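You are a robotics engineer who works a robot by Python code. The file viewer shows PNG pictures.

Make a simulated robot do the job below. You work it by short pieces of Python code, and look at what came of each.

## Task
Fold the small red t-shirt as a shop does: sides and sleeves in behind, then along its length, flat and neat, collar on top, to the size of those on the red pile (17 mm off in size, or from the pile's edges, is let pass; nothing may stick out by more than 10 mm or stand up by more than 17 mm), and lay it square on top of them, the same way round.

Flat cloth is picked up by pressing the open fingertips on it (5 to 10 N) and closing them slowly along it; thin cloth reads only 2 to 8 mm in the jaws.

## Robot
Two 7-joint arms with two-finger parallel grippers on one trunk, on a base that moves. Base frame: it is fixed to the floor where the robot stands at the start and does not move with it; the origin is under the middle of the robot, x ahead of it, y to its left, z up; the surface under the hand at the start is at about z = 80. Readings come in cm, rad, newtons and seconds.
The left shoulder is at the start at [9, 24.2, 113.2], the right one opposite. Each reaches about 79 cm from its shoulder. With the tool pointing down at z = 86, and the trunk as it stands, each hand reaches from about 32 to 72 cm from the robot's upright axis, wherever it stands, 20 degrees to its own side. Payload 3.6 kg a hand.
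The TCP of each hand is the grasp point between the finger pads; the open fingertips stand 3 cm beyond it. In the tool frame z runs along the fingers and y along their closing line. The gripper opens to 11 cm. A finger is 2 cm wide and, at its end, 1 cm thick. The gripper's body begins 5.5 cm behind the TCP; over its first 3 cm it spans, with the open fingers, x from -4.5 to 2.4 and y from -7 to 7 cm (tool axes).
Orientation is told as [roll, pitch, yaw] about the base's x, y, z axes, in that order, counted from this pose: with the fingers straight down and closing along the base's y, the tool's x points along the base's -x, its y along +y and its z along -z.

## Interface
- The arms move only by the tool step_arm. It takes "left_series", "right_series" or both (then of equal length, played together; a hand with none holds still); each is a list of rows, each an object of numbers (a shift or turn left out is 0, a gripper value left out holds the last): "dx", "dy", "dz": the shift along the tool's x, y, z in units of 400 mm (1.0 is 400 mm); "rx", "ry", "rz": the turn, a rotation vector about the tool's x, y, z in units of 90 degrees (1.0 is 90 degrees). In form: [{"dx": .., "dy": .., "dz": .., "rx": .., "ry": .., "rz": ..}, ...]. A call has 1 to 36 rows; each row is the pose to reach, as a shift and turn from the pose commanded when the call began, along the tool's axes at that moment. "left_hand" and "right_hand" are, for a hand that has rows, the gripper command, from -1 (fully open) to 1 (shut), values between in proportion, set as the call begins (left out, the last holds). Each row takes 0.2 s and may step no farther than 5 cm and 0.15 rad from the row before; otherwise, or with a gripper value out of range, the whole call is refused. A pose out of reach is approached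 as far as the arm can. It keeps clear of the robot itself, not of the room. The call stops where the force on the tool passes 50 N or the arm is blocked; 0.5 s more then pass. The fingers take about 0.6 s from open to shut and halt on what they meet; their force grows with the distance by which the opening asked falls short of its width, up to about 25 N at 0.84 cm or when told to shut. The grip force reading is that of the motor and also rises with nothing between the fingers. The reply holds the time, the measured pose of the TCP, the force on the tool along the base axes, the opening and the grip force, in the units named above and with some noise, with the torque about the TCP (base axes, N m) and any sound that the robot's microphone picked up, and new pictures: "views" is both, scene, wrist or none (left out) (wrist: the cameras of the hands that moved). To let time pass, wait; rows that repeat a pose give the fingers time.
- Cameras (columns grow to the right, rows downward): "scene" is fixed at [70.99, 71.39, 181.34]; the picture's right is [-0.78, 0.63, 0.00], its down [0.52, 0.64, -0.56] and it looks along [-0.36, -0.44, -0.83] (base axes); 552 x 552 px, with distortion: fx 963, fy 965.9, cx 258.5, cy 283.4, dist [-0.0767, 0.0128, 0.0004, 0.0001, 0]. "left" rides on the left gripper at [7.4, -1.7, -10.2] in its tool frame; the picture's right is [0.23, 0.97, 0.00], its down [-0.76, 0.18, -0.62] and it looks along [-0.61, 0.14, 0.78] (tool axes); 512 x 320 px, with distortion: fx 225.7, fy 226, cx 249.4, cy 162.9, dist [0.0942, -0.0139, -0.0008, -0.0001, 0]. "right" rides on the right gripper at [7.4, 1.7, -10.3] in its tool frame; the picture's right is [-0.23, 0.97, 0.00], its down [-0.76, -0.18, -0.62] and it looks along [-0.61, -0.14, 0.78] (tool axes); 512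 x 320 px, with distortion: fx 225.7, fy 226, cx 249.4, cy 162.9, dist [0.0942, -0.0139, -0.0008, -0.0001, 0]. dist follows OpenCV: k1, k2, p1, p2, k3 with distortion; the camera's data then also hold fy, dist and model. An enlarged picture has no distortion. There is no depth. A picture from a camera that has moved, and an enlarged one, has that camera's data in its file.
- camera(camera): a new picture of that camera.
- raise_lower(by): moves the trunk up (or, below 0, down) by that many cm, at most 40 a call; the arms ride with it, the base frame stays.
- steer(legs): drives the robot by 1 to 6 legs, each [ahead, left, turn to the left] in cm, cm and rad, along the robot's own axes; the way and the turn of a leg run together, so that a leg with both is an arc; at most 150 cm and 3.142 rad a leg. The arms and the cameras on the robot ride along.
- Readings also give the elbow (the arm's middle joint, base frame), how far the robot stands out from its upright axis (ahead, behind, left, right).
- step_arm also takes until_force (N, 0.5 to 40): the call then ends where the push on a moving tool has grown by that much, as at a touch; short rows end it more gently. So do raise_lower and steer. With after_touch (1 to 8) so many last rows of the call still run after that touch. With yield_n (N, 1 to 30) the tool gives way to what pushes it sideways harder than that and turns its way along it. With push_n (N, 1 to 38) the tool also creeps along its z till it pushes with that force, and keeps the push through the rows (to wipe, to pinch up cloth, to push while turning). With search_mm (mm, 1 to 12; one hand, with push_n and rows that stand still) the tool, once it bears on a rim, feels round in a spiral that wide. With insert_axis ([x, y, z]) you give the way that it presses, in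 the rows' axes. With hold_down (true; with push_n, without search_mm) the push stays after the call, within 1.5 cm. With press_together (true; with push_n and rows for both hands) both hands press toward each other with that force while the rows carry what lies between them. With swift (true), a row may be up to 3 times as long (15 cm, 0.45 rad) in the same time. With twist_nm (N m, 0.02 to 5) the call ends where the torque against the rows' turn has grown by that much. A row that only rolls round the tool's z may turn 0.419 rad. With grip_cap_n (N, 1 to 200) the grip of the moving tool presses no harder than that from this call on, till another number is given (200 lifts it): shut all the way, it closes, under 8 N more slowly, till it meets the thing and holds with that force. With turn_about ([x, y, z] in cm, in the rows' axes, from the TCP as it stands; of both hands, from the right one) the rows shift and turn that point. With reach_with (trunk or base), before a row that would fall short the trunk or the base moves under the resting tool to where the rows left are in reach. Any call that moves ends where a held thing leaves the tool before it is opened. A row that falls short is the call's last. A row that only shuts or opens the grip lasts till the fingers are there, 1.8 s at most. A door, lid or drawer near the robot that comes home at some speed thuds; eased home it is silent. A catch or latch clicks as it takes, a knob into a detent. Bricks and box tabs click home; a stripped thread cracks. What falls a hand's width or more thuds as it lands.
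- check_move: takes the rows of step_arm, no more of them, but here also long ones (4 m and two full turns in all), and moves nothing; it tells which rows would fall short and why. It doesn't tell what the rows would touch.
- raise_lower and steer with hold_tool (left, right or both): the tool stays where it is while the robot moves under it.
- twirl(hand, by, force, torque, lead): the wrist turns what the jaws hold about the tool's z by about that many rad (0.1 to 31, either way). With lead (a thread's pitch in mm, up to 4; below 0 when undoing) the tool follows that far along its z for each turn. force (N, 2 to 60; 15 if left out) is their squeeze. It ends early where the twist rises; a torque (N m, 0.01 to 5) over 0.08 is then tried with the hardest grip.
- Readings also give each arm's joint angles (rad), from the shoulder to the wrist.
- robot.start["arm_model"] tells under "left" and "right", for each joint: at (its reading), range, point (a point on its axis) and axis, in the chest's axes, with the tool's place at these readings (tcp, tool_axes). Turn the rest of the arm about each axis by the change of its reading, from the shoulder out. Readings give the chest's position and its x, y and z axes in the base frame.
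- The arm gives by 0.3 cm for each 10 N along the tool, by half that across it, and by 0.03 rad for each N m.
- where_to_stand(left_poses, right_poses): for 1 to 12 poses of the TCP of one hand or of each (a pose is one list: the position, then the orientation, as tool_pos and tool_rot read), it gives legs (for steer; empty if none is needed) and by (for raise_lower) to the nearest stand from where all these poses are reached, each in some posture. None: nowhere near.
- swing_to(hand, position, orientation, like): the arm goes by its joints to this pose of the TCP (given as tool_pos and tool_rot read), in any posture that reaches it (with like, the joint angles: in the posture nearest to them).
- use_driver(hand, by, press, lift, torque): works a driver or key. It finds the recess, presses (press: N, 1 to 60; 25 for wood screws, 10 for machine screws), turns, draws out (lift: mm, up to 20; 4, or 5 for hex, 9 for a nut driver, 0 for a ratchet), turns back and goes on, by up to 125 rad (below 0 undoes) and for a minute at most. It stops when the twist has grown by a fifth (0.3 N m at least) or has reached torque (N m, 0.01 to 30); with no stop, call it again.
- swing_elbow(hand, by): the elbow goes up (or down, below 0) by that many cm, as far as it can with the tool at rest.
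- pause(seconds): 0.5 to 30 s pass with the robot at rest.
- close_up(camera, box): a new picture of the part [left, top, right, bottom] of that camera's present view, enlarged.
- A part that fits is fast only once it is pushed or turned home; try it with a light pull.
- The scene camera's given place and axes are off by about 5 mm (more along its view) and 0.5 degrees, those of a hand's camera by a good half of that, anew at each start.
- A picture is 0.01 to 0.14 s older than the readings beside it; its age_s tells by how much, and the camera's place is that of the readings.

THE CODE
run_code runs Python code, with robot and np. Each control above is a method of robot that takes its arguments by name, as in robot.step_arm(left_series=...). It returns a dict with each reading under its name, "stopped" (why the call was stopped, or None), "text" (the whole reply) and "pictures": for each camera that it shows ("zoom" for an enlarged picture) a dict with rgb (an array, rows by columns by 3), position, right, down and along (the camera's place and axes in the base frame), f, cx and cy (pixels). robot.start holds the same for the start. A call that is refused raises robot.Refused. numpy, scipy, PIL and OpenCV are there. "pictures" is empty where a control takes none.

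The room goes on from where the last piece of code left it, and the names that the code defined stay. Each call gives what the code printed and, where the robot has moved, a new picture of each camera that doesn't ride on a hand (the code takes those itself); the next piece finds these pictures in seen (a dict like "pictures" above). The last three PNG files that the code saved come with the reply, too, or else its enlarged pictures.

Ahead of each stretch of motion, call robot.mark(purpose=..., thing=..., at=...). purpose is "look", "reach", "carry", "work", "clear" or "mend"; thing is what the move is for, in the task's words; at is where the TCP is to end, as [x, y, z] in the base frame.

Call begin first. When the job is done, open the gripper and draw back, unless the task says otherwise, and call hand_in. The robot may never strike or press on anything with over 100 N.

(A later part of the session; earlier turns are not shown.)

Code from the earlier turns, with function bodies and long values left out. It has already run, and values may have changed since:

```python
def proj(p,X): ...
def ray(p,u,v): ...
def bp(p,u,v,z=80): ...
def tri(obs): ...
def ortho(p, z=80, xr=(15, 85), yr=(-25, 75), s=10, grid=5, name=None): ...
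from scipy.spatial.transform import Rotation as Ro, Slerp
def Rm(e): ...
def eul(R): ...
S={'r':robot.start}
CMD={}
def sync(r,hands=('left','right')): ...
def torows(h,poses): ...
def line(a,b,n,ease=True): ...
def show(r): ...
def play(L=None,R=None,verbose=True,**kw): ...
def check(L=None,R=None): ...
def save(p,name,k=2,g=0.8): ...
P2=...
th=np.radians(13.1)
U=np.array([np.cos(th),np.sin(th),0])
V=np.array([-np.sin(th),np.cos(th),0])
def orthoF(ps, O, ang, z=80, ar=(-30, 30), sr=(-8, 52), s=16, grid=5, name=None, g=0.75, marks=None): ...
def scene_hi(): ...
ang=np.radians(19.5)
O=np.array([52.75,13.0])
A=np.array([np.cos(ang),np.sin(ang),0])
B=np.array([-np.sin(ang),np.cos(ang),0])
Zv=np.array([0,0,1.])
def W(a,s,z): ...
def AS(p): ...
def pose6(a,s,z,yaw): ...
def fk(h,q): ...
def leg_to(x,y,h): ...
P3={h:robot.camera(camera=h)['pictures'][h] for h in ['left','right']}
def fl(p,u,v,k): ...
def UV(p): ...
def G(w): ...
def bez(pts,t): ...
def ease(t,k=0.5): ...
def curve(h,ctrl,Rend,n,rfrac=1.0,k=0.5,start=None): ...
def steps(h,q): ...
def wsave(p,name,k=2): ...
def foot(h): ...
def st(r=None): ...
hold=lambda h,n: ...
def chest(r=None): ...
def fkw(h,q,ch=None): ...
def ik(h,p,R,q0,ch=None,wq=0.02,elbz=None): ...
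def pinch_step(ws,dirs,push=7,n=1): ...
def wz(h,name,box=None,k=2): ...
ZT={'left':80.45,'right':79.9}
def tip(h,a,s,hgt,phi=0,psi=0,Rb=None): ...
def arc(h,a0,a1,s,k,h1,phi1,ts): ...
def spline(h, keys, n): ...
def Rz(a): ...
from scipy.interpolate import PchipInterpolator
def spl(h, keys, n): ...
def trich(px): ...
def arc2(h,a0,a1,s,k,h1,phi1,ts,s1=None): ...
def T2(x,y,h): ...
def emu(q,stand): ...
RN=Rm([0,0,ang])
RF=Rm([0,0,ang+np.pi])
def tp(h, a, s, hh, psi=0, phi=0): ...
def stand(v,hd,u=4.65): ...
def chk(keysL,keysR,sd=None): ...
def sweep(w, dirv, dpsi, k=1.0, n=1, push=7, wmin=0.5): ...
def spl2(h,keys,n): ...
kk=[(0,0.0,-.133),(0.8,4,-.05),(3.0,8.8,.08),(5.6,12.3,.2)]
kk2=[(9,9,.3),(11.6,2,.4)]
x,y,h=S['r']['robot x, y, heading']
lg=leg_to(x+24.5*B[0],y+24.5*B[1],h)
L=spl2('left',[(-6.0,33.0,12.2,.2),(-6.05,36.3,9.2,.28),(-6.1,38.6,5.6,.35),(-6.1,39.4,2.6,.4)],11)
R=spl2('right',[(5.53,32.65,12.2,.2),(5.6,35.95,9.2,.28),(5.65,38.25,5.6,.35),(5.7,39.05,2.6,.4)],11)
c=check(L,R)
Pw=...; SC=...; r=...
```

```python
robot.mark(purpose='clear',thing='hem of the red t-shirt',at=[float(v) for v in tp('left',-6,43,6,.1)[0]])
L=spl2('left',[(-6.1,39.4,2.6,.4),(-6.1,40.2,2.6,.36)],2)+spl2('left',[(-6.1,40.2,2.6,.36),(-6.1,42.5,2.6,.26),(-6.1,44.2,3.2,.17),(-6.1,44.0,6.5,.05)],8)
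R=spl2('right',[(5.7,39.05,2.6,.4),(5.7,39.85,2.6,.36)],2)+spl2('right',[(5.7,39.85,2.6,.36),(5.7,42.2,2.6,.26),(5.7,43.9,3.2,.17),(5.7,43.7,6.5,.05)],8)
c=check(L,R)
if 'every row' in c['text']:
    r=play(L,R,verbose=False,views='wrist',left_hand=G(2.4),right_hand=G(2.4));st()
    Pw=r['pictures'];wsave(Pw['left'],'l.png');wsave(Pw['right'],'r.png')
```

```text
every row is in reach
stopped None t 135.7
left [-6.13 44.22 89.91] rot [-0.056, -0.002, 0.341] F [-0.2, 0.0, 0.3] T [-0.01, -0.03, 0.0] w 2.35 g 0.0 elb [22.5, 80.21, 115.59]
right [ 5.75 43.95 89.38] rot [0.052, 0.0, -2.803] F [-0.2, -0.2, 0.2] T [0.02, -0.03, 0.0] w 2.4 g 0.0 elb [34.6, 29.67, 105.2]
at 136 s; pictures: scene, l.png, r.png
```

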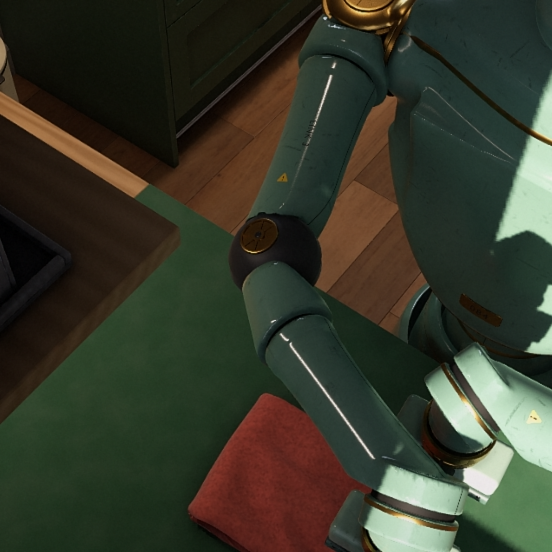

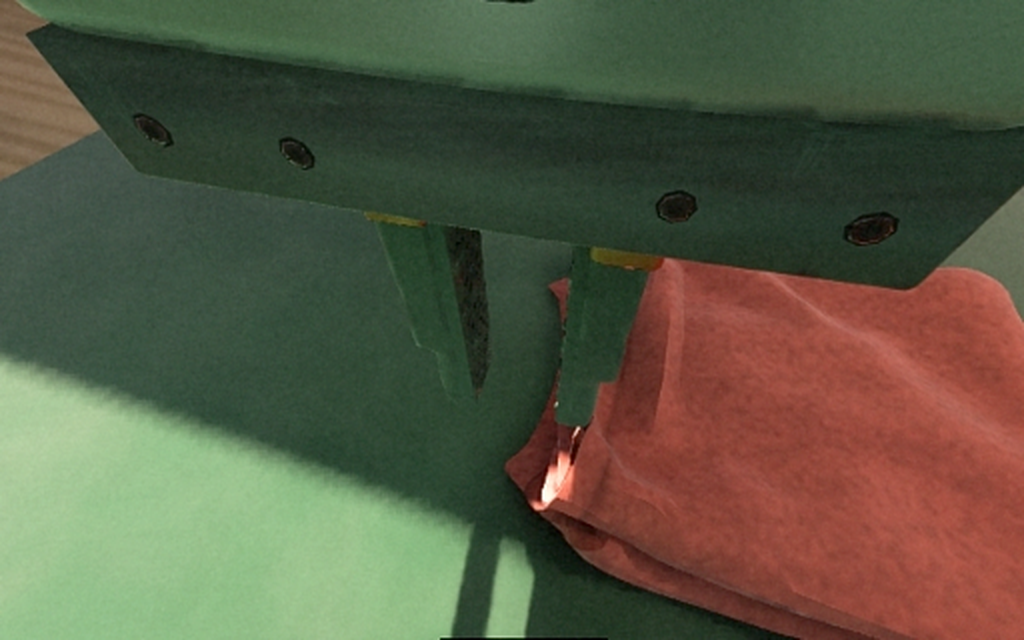

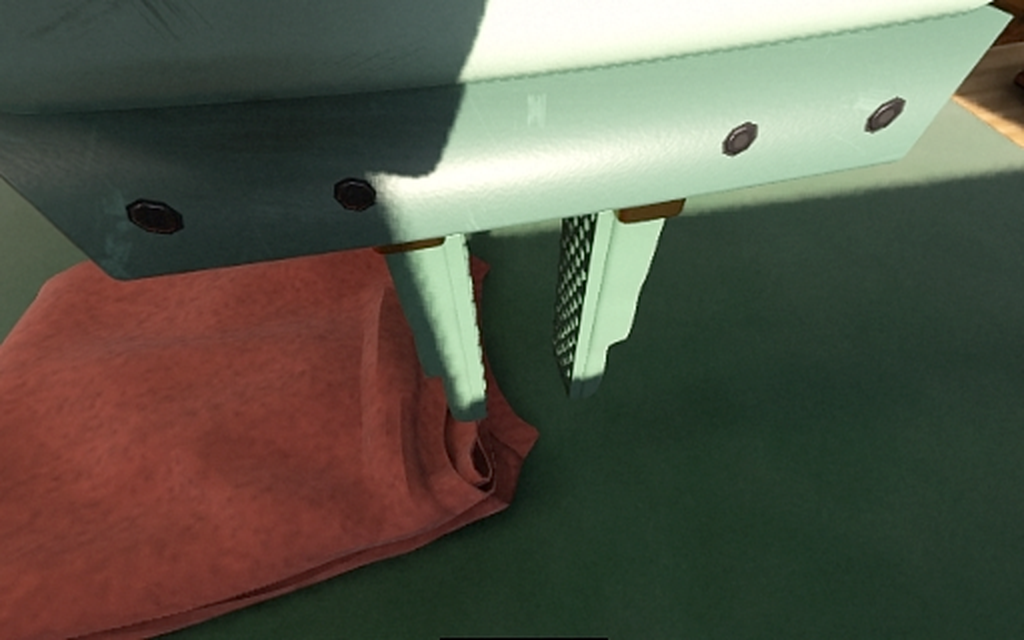

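```python
def pair(c,gam,psi=0,half=6.0):
    # c: mid fingertip point (base frame; z above table), gam: turn from the grip heading, psi: tilt (hand leads toward turned +s)
    M=Rz(gam);out=[]
    for h,sg,Rb in (('left',-1,RN),('right',1,RF)):
        R=M@Ro.from_rotvec(-A*psi).as_matrix()@Rb
        t=np.array([c[0],c[1],c[2]+ZT[h]])+M@A*sg*half
        out.append((t-3*R[:,2],R))
    return out
GAM=th+np.radians(2)-np.pi/2-ang
print(np.degrees(GAM))
keys=[(W(-.3,23.3,4),0,0),(W(-.3,23.3,0),0,-.1),(W(-.3,25,0),0,-.2),(W(-.3,30,12),0,-.1),(W(-.3,37,19.5),0,0),(W(-2,41,24),-.2,0),(W(-6,42,26),-.8,0),(W(-10,39,26),GAM,0)]
q=[pair(*k) for k in keys]
c=check([a for a,b in q],[b for a,b in q])
# the other table, seen earlier
for z in (72,76,80):print(z,[UV(bp(*fl(P3['left'],u,v,2),z)) for u,v in [(5,402),(440,428),(528,430),(527,283)]])
print('leg foot',UV(bp(*fl(P3['left'],87,487,2),0)))
print(tri([fl(P2['left'],381,254,2),fl(P3['left'],527,283,2)]),UV(tri([fl(P2['left'],247,379,2),fl(P3['left'],401,443,2)])[0]))
print(UV(S['r']['robot x, y, heading']))
```

```text
-94.39999999999999
every row is in reach
72 [array([-33.01, 110.58,  72.  ]), array([ 20.92, 111.92,  72.  ]), array([ 33.81, 113.48,  72.  ]), array([ 34.68, 190.51,  72.  ])]
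76 [array([-26.89, 105.08,  76.  ]), array([ 21.62, 106.28,  76.  ]), array([ 33.22, 107.68,  76.  ]), array([ 34.01, 176.99,  76.  ])]
80 [array([-20.77,  99.57,  80.  ]), array([ 22.33, 100.64,  80.  ]), array([ 32.64, 101.89,  80.  ]), array([ 33.34, 163.46,  80.  ])]
leg foot [-86.6 172.1   0. ]
(array([ -7.86486877, 184.41498609,  74.48355157]), [array([-0.2,  0.3]), array([ 0.2, -0.3])]) [ 16.25 109.16  71.1 ]
[ 1.32 36.66  0.21]
at 136 s; pictures: scene
```

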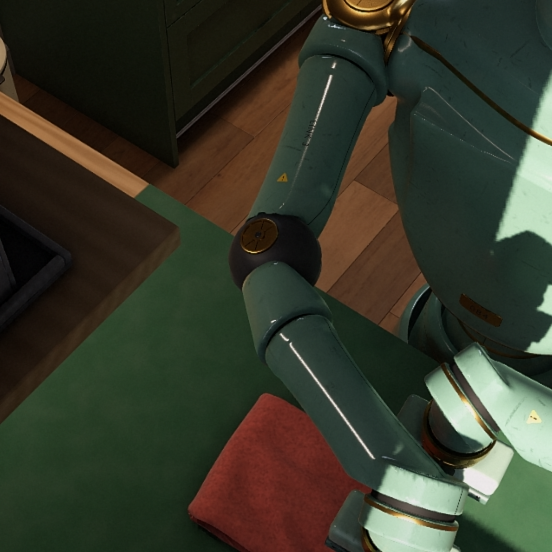

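```python
def TW(u,v,z): return u*U+v*V+np.array([0,0,z])
for sd in (stand(72,th+0.22,0),stand(74,th+0.2,0),stand(72,th+0.15,0)):
    q1=[pair(*k) for k in keys[:-1]]
    lay=[(TW(26,90.5,26),GAM,0),(TW(27.5,90.5,23),GAM,0),(TW(34,90.7,16.5),GAM,-.15),(TW(42,90.9,9),GAM,-.35),(TW(49.5,91,5),GAM,-.55),(TW(53.5,91,5.5),GAM,-.35),(TW(53.5,91,10),GAM,-.1)]
    q2=[pair(*k) for k in lay]
    L=[a for a,b in q1]+emu([a for a,b in q2],sd);R=[b for a,b in q1]+emu([b for a,b in q2],sd)
    print(sd,q2[4][0][1][:,2]@U);check(L,R)
```

```text
(np.float64(-16.31889413545356), np.float64(70.12626964409172), np.float64(0.44863813201125713)) 0.522368821993331
left hand would fall short: row 8 (row 8: joint 5 at its end (1 is at the shoulder); short by 3.2 cm and 0.314 rad; the last pose is in reach with the trunk moved by -15.0 cm; with reach_with the robot looks for a place from which the rows are in reach)
(np.float64(-16.77219675032727), np.float64(72.07422157864983), np.float64(0.42863813201125717)) 0.522368821993331
left hand would fall short: row 8 (row 8: joint 5 at its end (1 is at the shoulder); short by 3.2 cm and 0.314 rad; the last pose is in reach with the trunk moved by -15.0 cm; with reach_with the robot looks for a place from which the rows are in reach)
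(np.float64(-16.31889413545356), np.float64(70.12626964409172), np.float64(0.3786381320112572)) 0.522368821993331
left hand would fall short: row 8 (row 8: joint 5 at its end (1 is at the shoulder); short by 5.5 cm and 0.419 rad; the last pose is in reach with the trunk moved by -10.0 cm; with reach_with the robot looks for a place from which the rows are in reach)
at 136 s; pictures: scene
```

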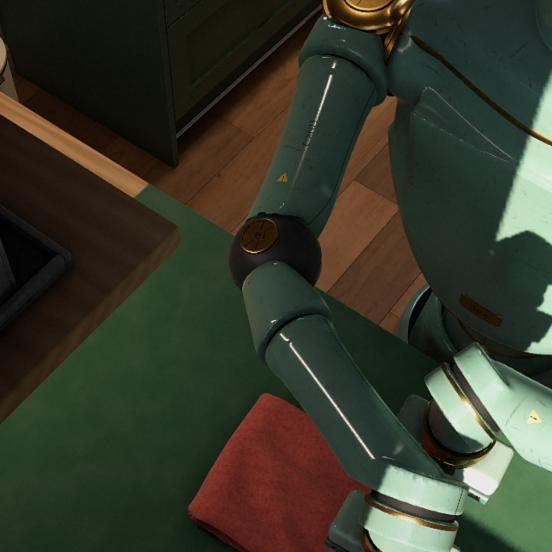

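```python
for sd,u0,h0 in ((stand(72,th+0.22,0),28,24),(stand(72,th+0.22,0),33,25.5),(stand(70,th+0.3,0),30,25),(stand(74,th+0.25,-1),30,25)):
    q1=[pair(*k) for k in keys[:-1]]
    lay=[(TW(u0+3,88,h0),GAM+.3,0),(TW(u0,90.5,h0),GAM,0),(TW(27.5,90.5,23),GAM,0),(TW(34,90.7,16.5),GAM,.15),(TW(42,90.9,9),GAM,.35),(TW(49.5,91,5),GAM,.5),(TW(53.5,91,5.5),GAM,.3),(TW(53.5,91,10),GAM,.1)]
    q2=[pair(*k) for k in lay]
    L=[a for a,b in q1]+emu([a for a,b in q2],sd);R=[b for a,b in q1]+emu([b for a,b in q2],sd)
    print(UV(sd),u0,h0);check(L,R)
print(S['r']['left_joint angles'],S['r']['right_joint angles'])
```

```text
[-0.   72.    0.45] 28 24
every row is in reach
[-0.   72.    0.45] 33 25.5
every row is in reach
[ 0.   70.    0.53] 30 25
every row is in reach
[-1.   74.    0.48] 30 25
every row is in reach
[2.005, 0.525, -1.852, 2.108, 2.07, -1.513, 2.122] [1.588, -0.225, -1.297, 0.986, 1.969, -2.199, -1.342]
at 136 s; pictures: scene
```

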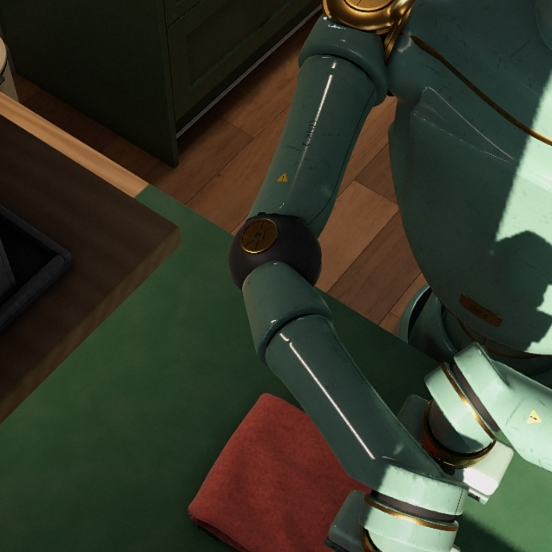

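```python
ql,qr=pair(W(-.3,23.3,4.5),0,-.05)
L=curve('left',[ql[0]+B*8+Zv*3,ql[0]],ql[1],10);R=curve('right',[qr[0]+B*8+Zv*3,qr[0]],qr[1],10)
c=check(L,R)
if 'every row' in c['text']:
    robot.mark(purpose='reach',thing='folded red t-shirt',at=[float(v) for v in ql[0]])
    r=play(L,R,verbose=False,views='wrist',left_hand=G(4.0),right_hand=G(4.0));st()
    Pw=r['pictures']
    orthoF(Pw['left'],O,ang,z=81.2,ar=(-13,11),sr=(16,46),s=28,grid=2,name='a.png',marks=[AS(f)[:2] for f in foot('left')])
    orthoF(Pw['right'],O,ang,z=80.7,ar=(-13,11),sr=(16,46),s=28,grid=2,name='b.png',marks=[AS(f)[:2] for f in foot('right')])
    SC=scene_hi();orthoF(SC,O,ang,z=81.2,name='c.png',ar=(-15,15),sr=(10,52),s=22,grid=2);
```

```text
every row is in reach
stopped None t 138.2
left [-6.37 23.18 87.87] rot [0.054, 0.0, 0.342] F [-0.3, 0.5, -0.3] T [-0.06, -0.04, -0.01] w 3.96 g 0.1 elb [28.9, 57.78, 113.9]
right [ 5.71 23.23 87.44] rot [-0.051, -0.004, -2.801] F [-0.4, 0.0, 0.2] T [-0.02, -0.06, 0.01] w 4.01 g 0.1 elb [37.7, 10.62, 101.3]
at 138 s; pictures: scene, a.png, b.png, c.png
```

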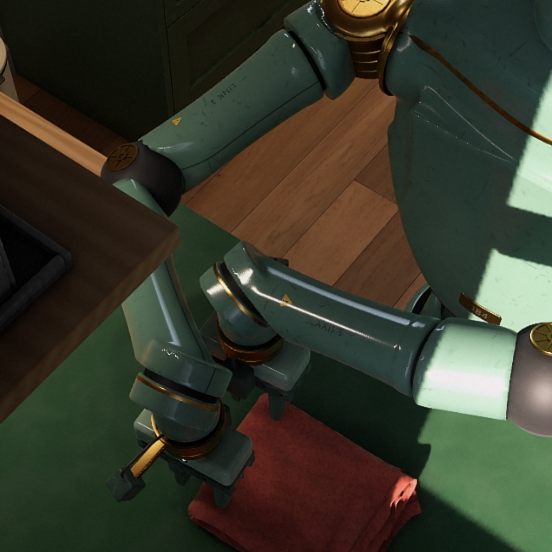

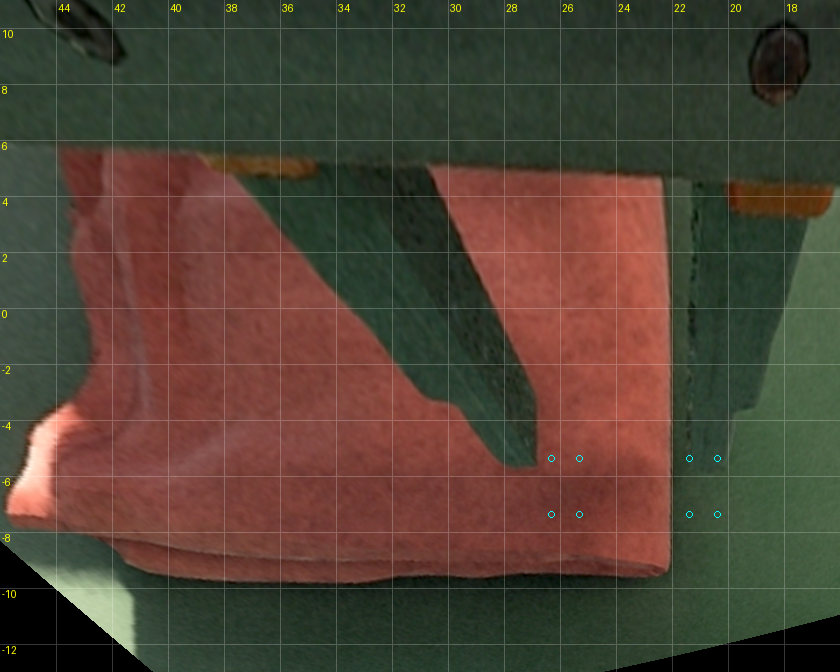

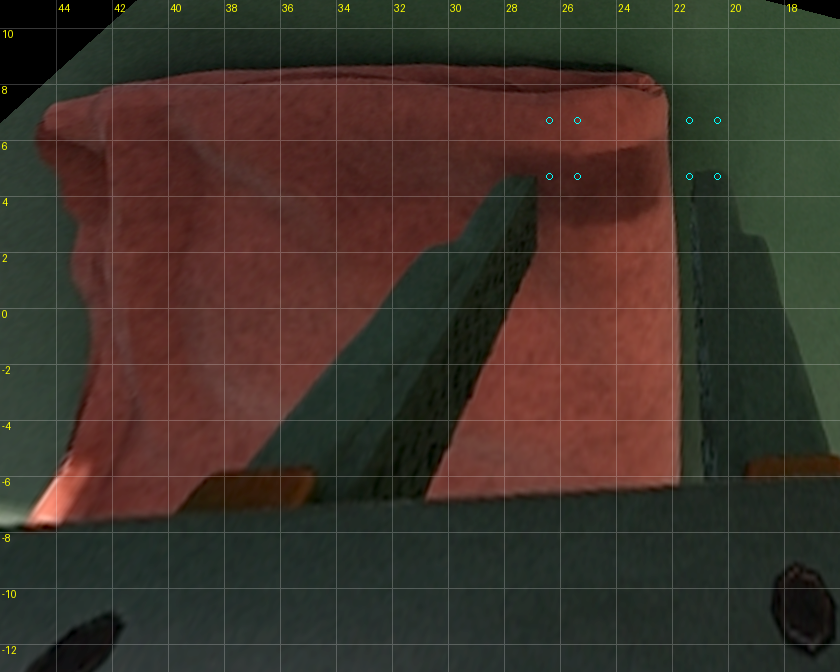

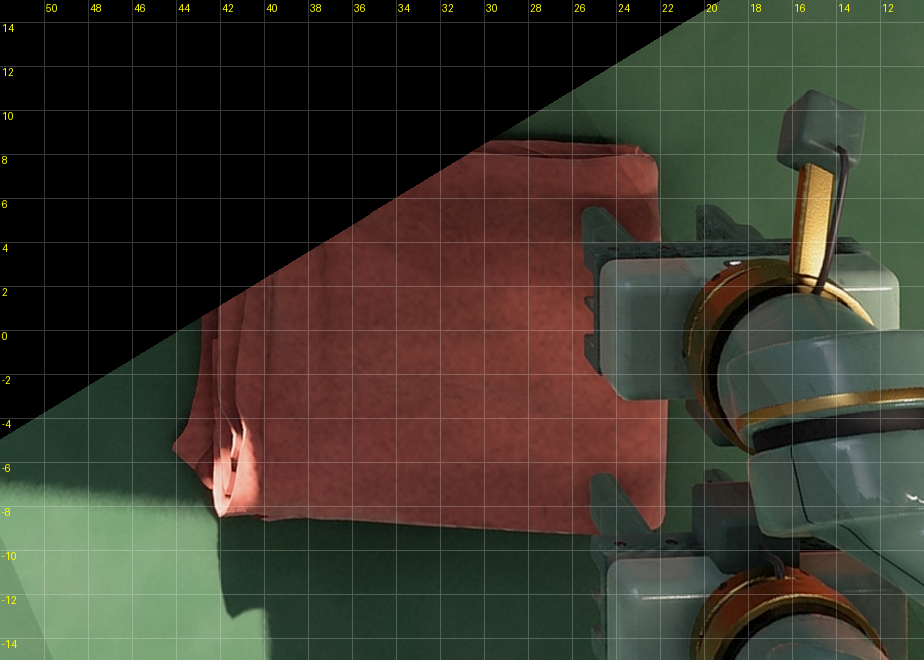

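```python
Zl=wz('left','l.png',box=[376,110,512,195])
Zr=wz('right','r.png',box=[0,110,136,195])
Zs=robot.close_up(camera='scene',box=[330,442,440,552])['pictures']['zoom'];save(Zs,'z.png',k=1.6,g=0.6)
```

```text
at 138 s; pictures: l.png, r.png, z.png
```

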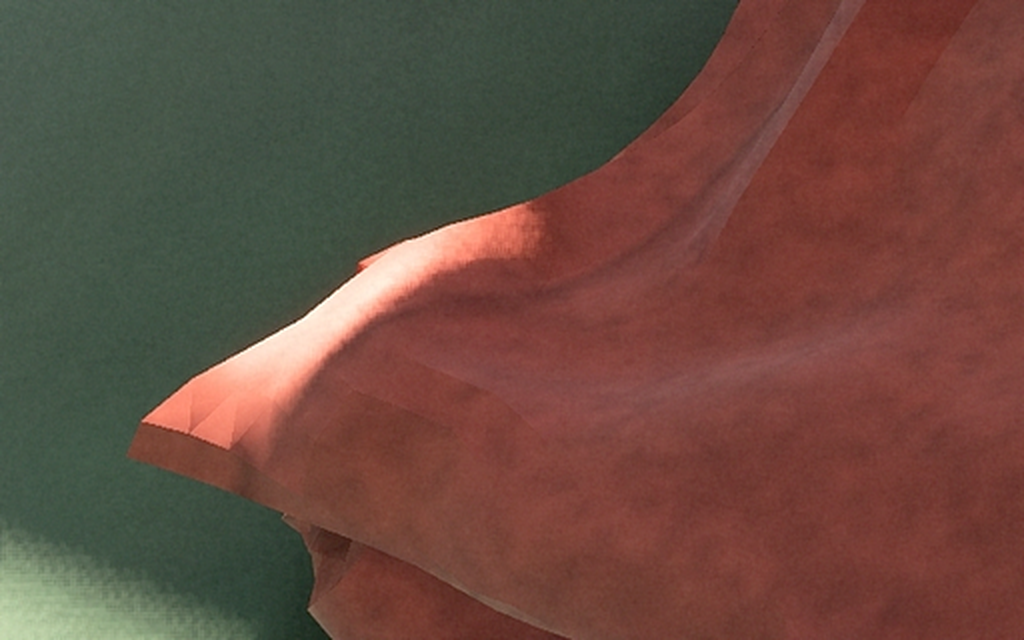

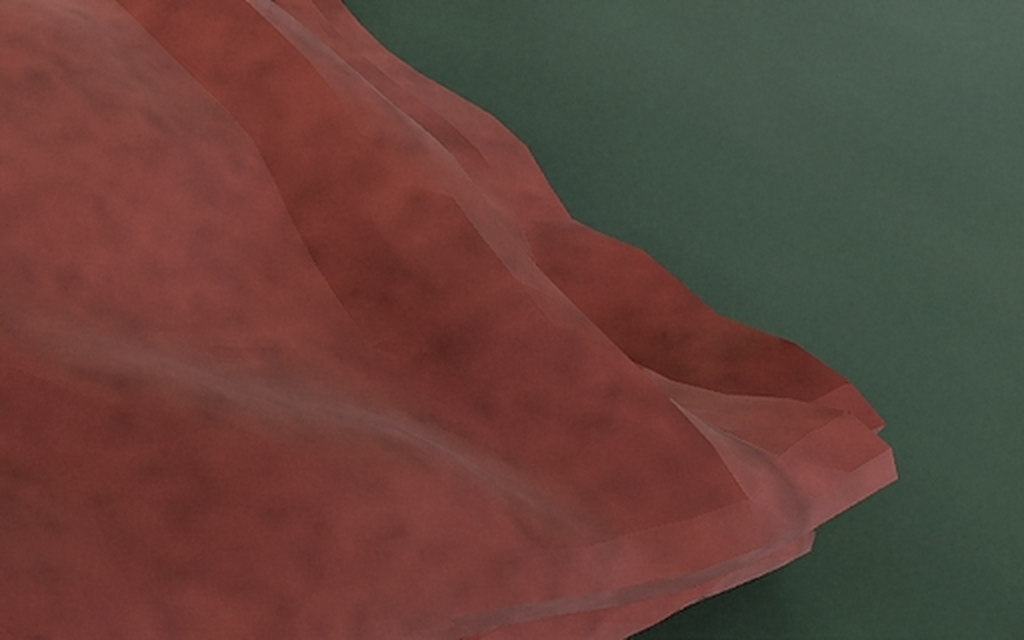

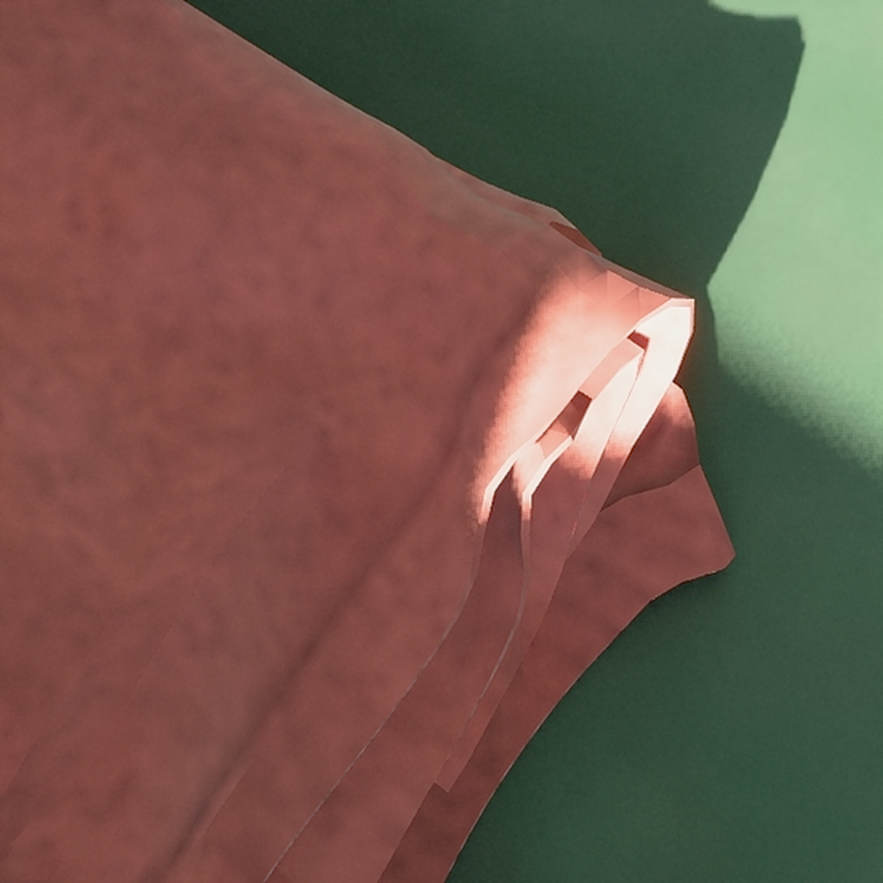

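```python
X,e=tri([(Zs,692/1.6,299/1.6),fl(Zl,135,440,2)]);print('hem corner',AS(X),e)
X,e=tri([(Zs,555/1.6,209/1.6),fl(Zl,308,610,2)]);print('shoulder',AS(X),e)
X,e=tri([(Zs,735/1.6,555/1.6),fl(Zl,358,268,2)]);print('neck',AS(X),e)
```

```text
hem corner [-8.01 42.36 83.15] [array([ 15.8, -11.2]), array([-26.1,   8.4])]
shoulder [-8.88 40.12 81.97] [array([ 20.7, -14.1]), array([-32.8,  12.8])]
neck [-5.11 44.19 81.8 ] [array([-2.2,  1.6]), array([ 3.2, -0.9])]
at 138 s; pictures: none, as the robot has not moved
```

```python
ql,qr=pair(W(-.35,23.6,1.5),0,-.11)
L=line(CMD['left'],ql,4);R=line(CMD['right'],qr,4)
robot.mark(purpose='reach',thing='folded red t-shirt',at=[float(v) for v in pair(W(-.35,23.6,.3),0,-.11)[0][0]])
r=play(L,R,verbose=False)
r=play(hold('left',9),hold('right',9),push_n=7,verbose=False);st()
r=sweep(3.3,B,0.015,1.5,wmin=0.9);r=sweep(2.6,B,0.02,1.1,wmin=0.9);st()
wz('left','l.png');wz('right','r.png');
```

```text
stopped None t 141.6
left [-6.38 23.48 83.59] rot [0.108, 0.0, 0.342] F [0.9, -0.1, 6.2] T [0.04, 0.01, -0.02] w 3.96 g 0.1 elb [28.89, 56.51, 111.2]
right [ 5.62 23.5  83.2 ] rot [-0.108, 0.005, -2.799] F [0.7, -1.6, 5.7] T [0.1, -0.02, -0.01] w 3.98 g 0.1 elb [36.41, 10.32, 97.99]
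stopped None t 143.6
left [-6.39 24.1  83.58] rot [0.141, -0.004, 0.344] F [1.4, -2.2, 6.5] T [-0.03, -0.08, -0.02] w 2.54 g 0.5 elb [28.8, 56.51, 111.41]
right [ 5.61 24.14 83.21] rot [-0.141, 0.002, -2.8] F [0.7, -2.5, 6.4] T [0.02, -0.01, 0.01] w 2.52 g 0.7 elb [36.29, 10.49, 97.8]
at 144 s; pictures: scene, l.png, r.png
```

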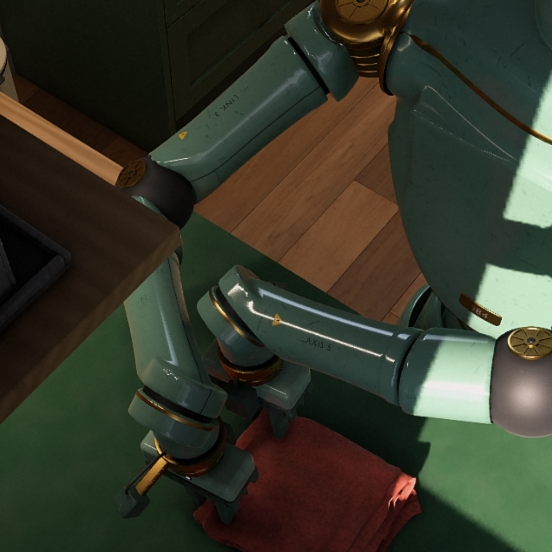

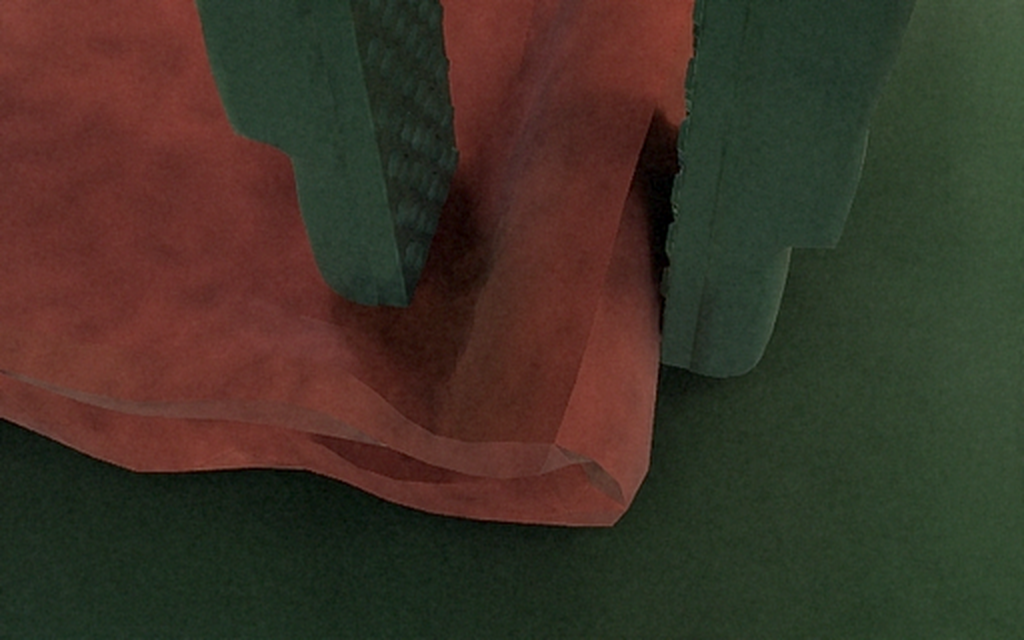

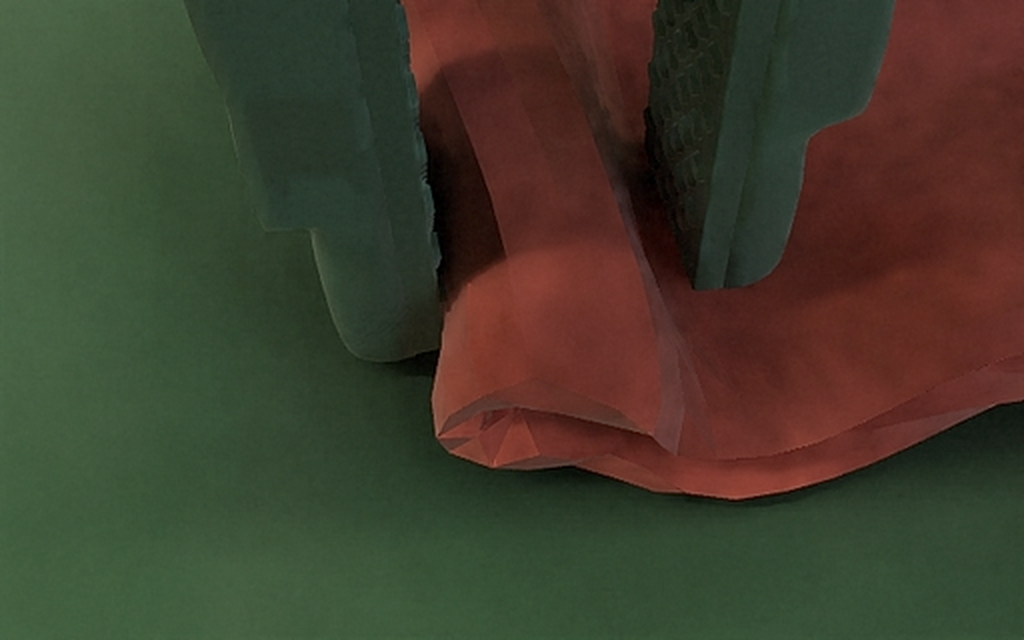

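```python
r=sweep(1.95,B,0.02,wmin=0.9);r=sweep(1.35,B,0.015,wmin=0.9);r=sweep(0,B,0.0,n=4,wmin=0.9);st()
wz('left','l.png');wz('right','r.png');
```

```text
stopped None t 150.6
left [-6.39 24.8  83.68] rot [0.18, -0.003, 0.34] F [2.3, -1.9, 6.0] T [-0.13, -0.07, -0.01] w 0.77 g 23.3 elb [28.8, 56.29, 111.69]
right [ 5.54 24.9  83.32] rot [-0.18, 0.004, -2.797] F [-0.8, -2.9, 6.8] T [-0.06, 0.03, 0.0] w 0.84 g 22.2 elb [36.18, 10.5, 97.49]
at 151 s; pictures: scene, l.png, r.png
```

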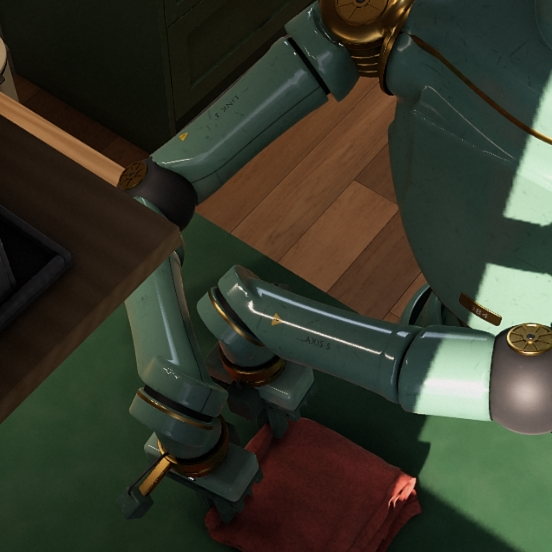

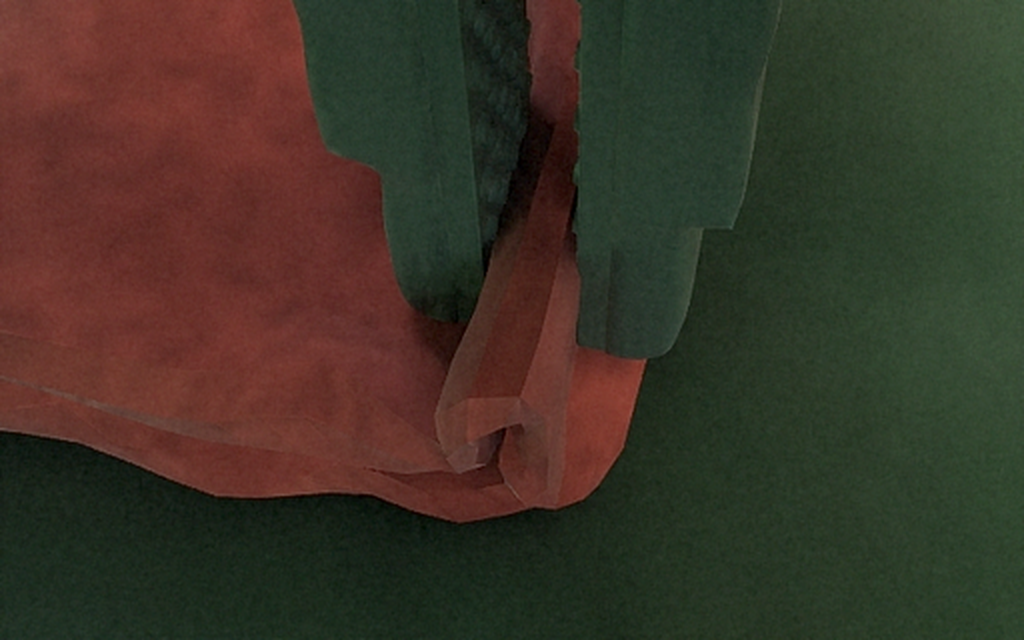

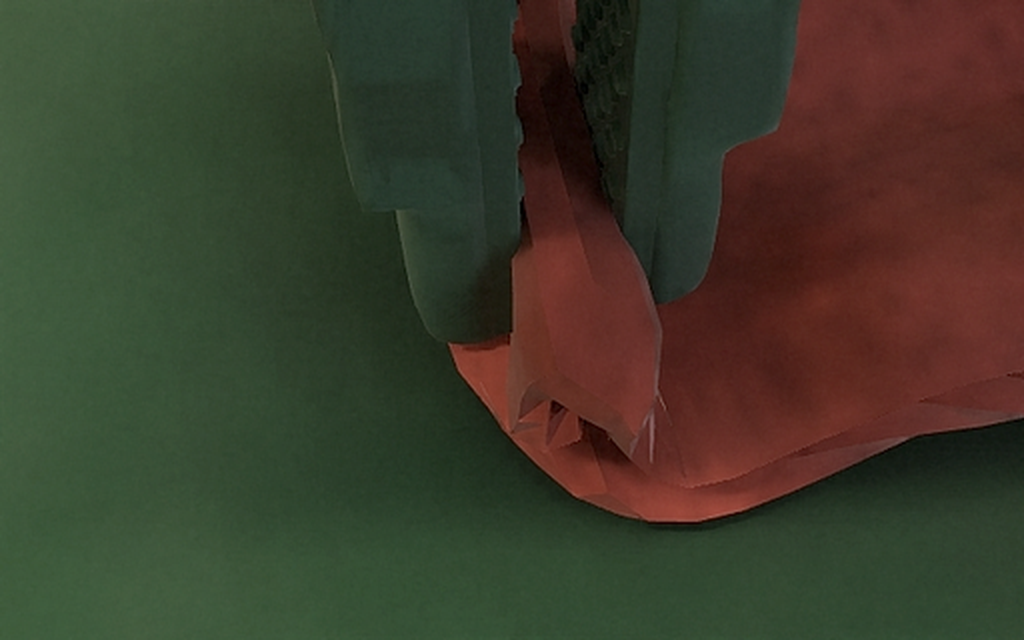

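```python
def ppath(keys,n,half=6.0):
    K=np.array([list(c)+[g,p] for c,g,p in keys],float);f=PchipInterpolator(np.linspace(0,1,len(K)),K)
    q=[pair(f(i/n)[:3],f(i/n)[3],f(i/n)[4],half) for i in range(1,n+1)]
    return [a for a,b in q],[b for a,b in q]
keys=[(W(-.42,25.35,0.35),0,-.18),(W(-.42,27.5,8),0,-.14),(W(-.42,33,16),0,-.07),(W(-.42,40,22),0,0),(W(-3,42.5,25),-.3,0),(W(-8,42,25.5),-1.0,0),(W(-12,40,25.5),GAM,0)]
L,R=ppath(keys,34)
print(steps('left',L),steps('right',R));c=check(L,R)
if 'every row' in c['text']:
    robot.mark(purpose='carry',thing='folded red t-shirt',at=[float(v) for v in L[-1][0]])
    r=play(L,R,verbose=False,views='wrist');st()
    Pw=r['pictures'];wsave(Pw['left'],'l.png');wsave(Pw['right'],'r.png')
    Zs=robot.close_up(camera='scene',box=[290,300,542,552])['pictures']['zoom'];save(Zs,'z.png',k=1.8,g=0.6)
```

```text
(np.float64(1.9065088571116995), 0.13946807058902413) (np.float64(1.9065088571116995), 0.13946807058902413)
every row is in reach
stopped None t 157.8
left [-11.42  46.09 108.64] rot [-0.006, 0.002, -1.309] F [0.0, 0.4, -0.4] T [-0.15, -0.02, 0.06] w 0.72 g 22.1 elb [21.5, 80.0, 119.79]
right [-12.15  34.19 108.19] rot [0.0, -0.003, 1.827] F [0.3, 0.4, -0.2] T [0.04, 0.06, 0.06] w 0.77 g 20.6 elb [32.79, 12.38, 129.5]
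at 159 s; pictures: scene, l.png, r.png, z.png
```

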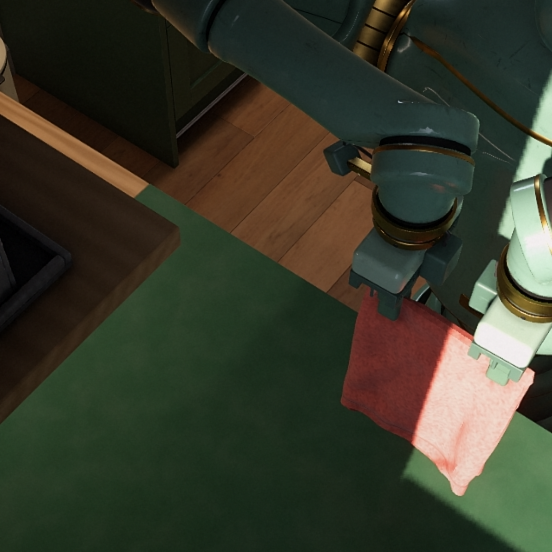

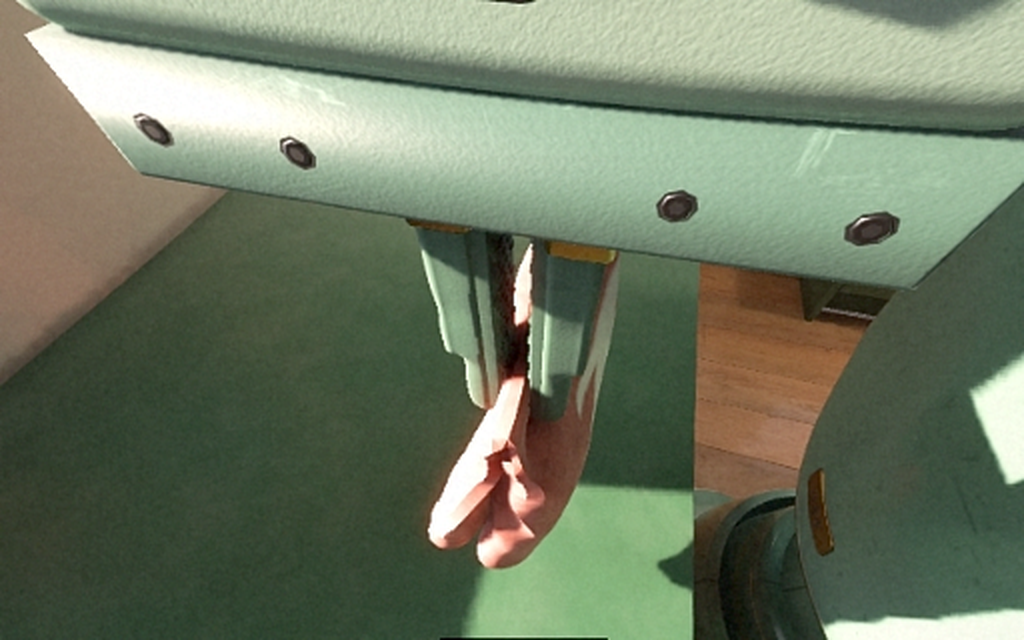

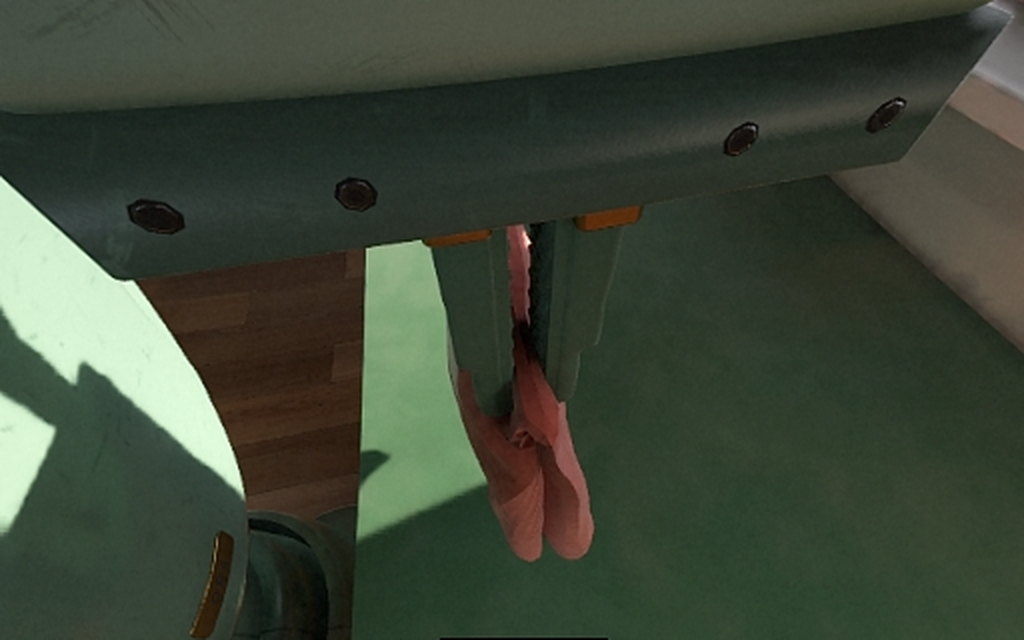

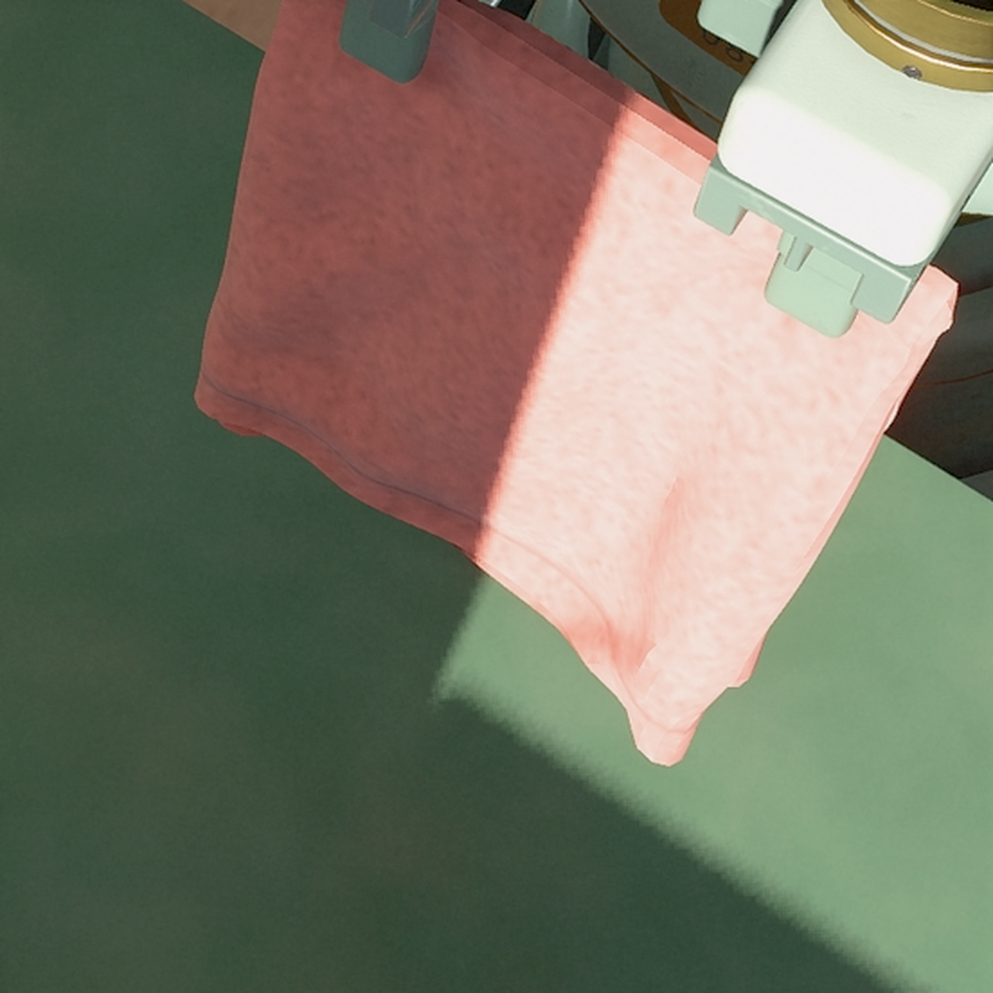

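```python
cur=W(-12,40,25.5);print(UV(cur))
G0=th-np.pi/2-ang
keys=[(cur,GAM,0),(TW(32.5,34.5,24.5),GAM,0),(TW(31,34,22.6),G0,0),(TW(35,34,19.5),G0,.05),(TW(41.5,34,14),G0,.18),(TW(49.5,34,7),G0,.33),(TW(56,34,2.3),G0,.42)]
L,R=ppath(keys,30)
print(steps('left',L),steps('right',R));c=check(L,R)
if 'every row' in c['text']:
    robot.mark(purpose='mend',thing='folded red t-shirt',at=[float(v) for v in L[-1][0]])
    r=play(L[:20],R[:20],verbose=False,views='wrist');st()
    Pw=r['pictures'];wsave(Pw['left'],'l.png');wsave(Pw['right'],'r.png')
    Zs=robot.close_up(camera='scene',box=[250,300,502,552])['pictures']['zoom'];save(Zs,'z.png',k=1.5,g=0.6)
```

```text
[37.94 39.12 25.5 ]
(np.float64(2.3427519708665536), 0.032314285714285886) (np.float64(2.3427519708665536), 0.032314285714285886)
every row is in reach
stopped None t 163.5
left [-7.82 40.58 97.03] rot [-0.181, -0.002, -1.344] F [-0.8, -0.6, -0.3] T [-0.04, -0.18, 0.06] w 0.72 g 21.0 elb [25.6, 76.1, 109.6]
right [-9.01 28.64 96.56] rot [0.183, 0.005, 1.797] F [-0.3, -0.1, 0.0] T [0.14, -0.06, 0.03] w 0.77 g 20.6 elb [37.2, 9.4, 120.78]
at 164 s; pictures: scene, l.png, r.png, z.png
```

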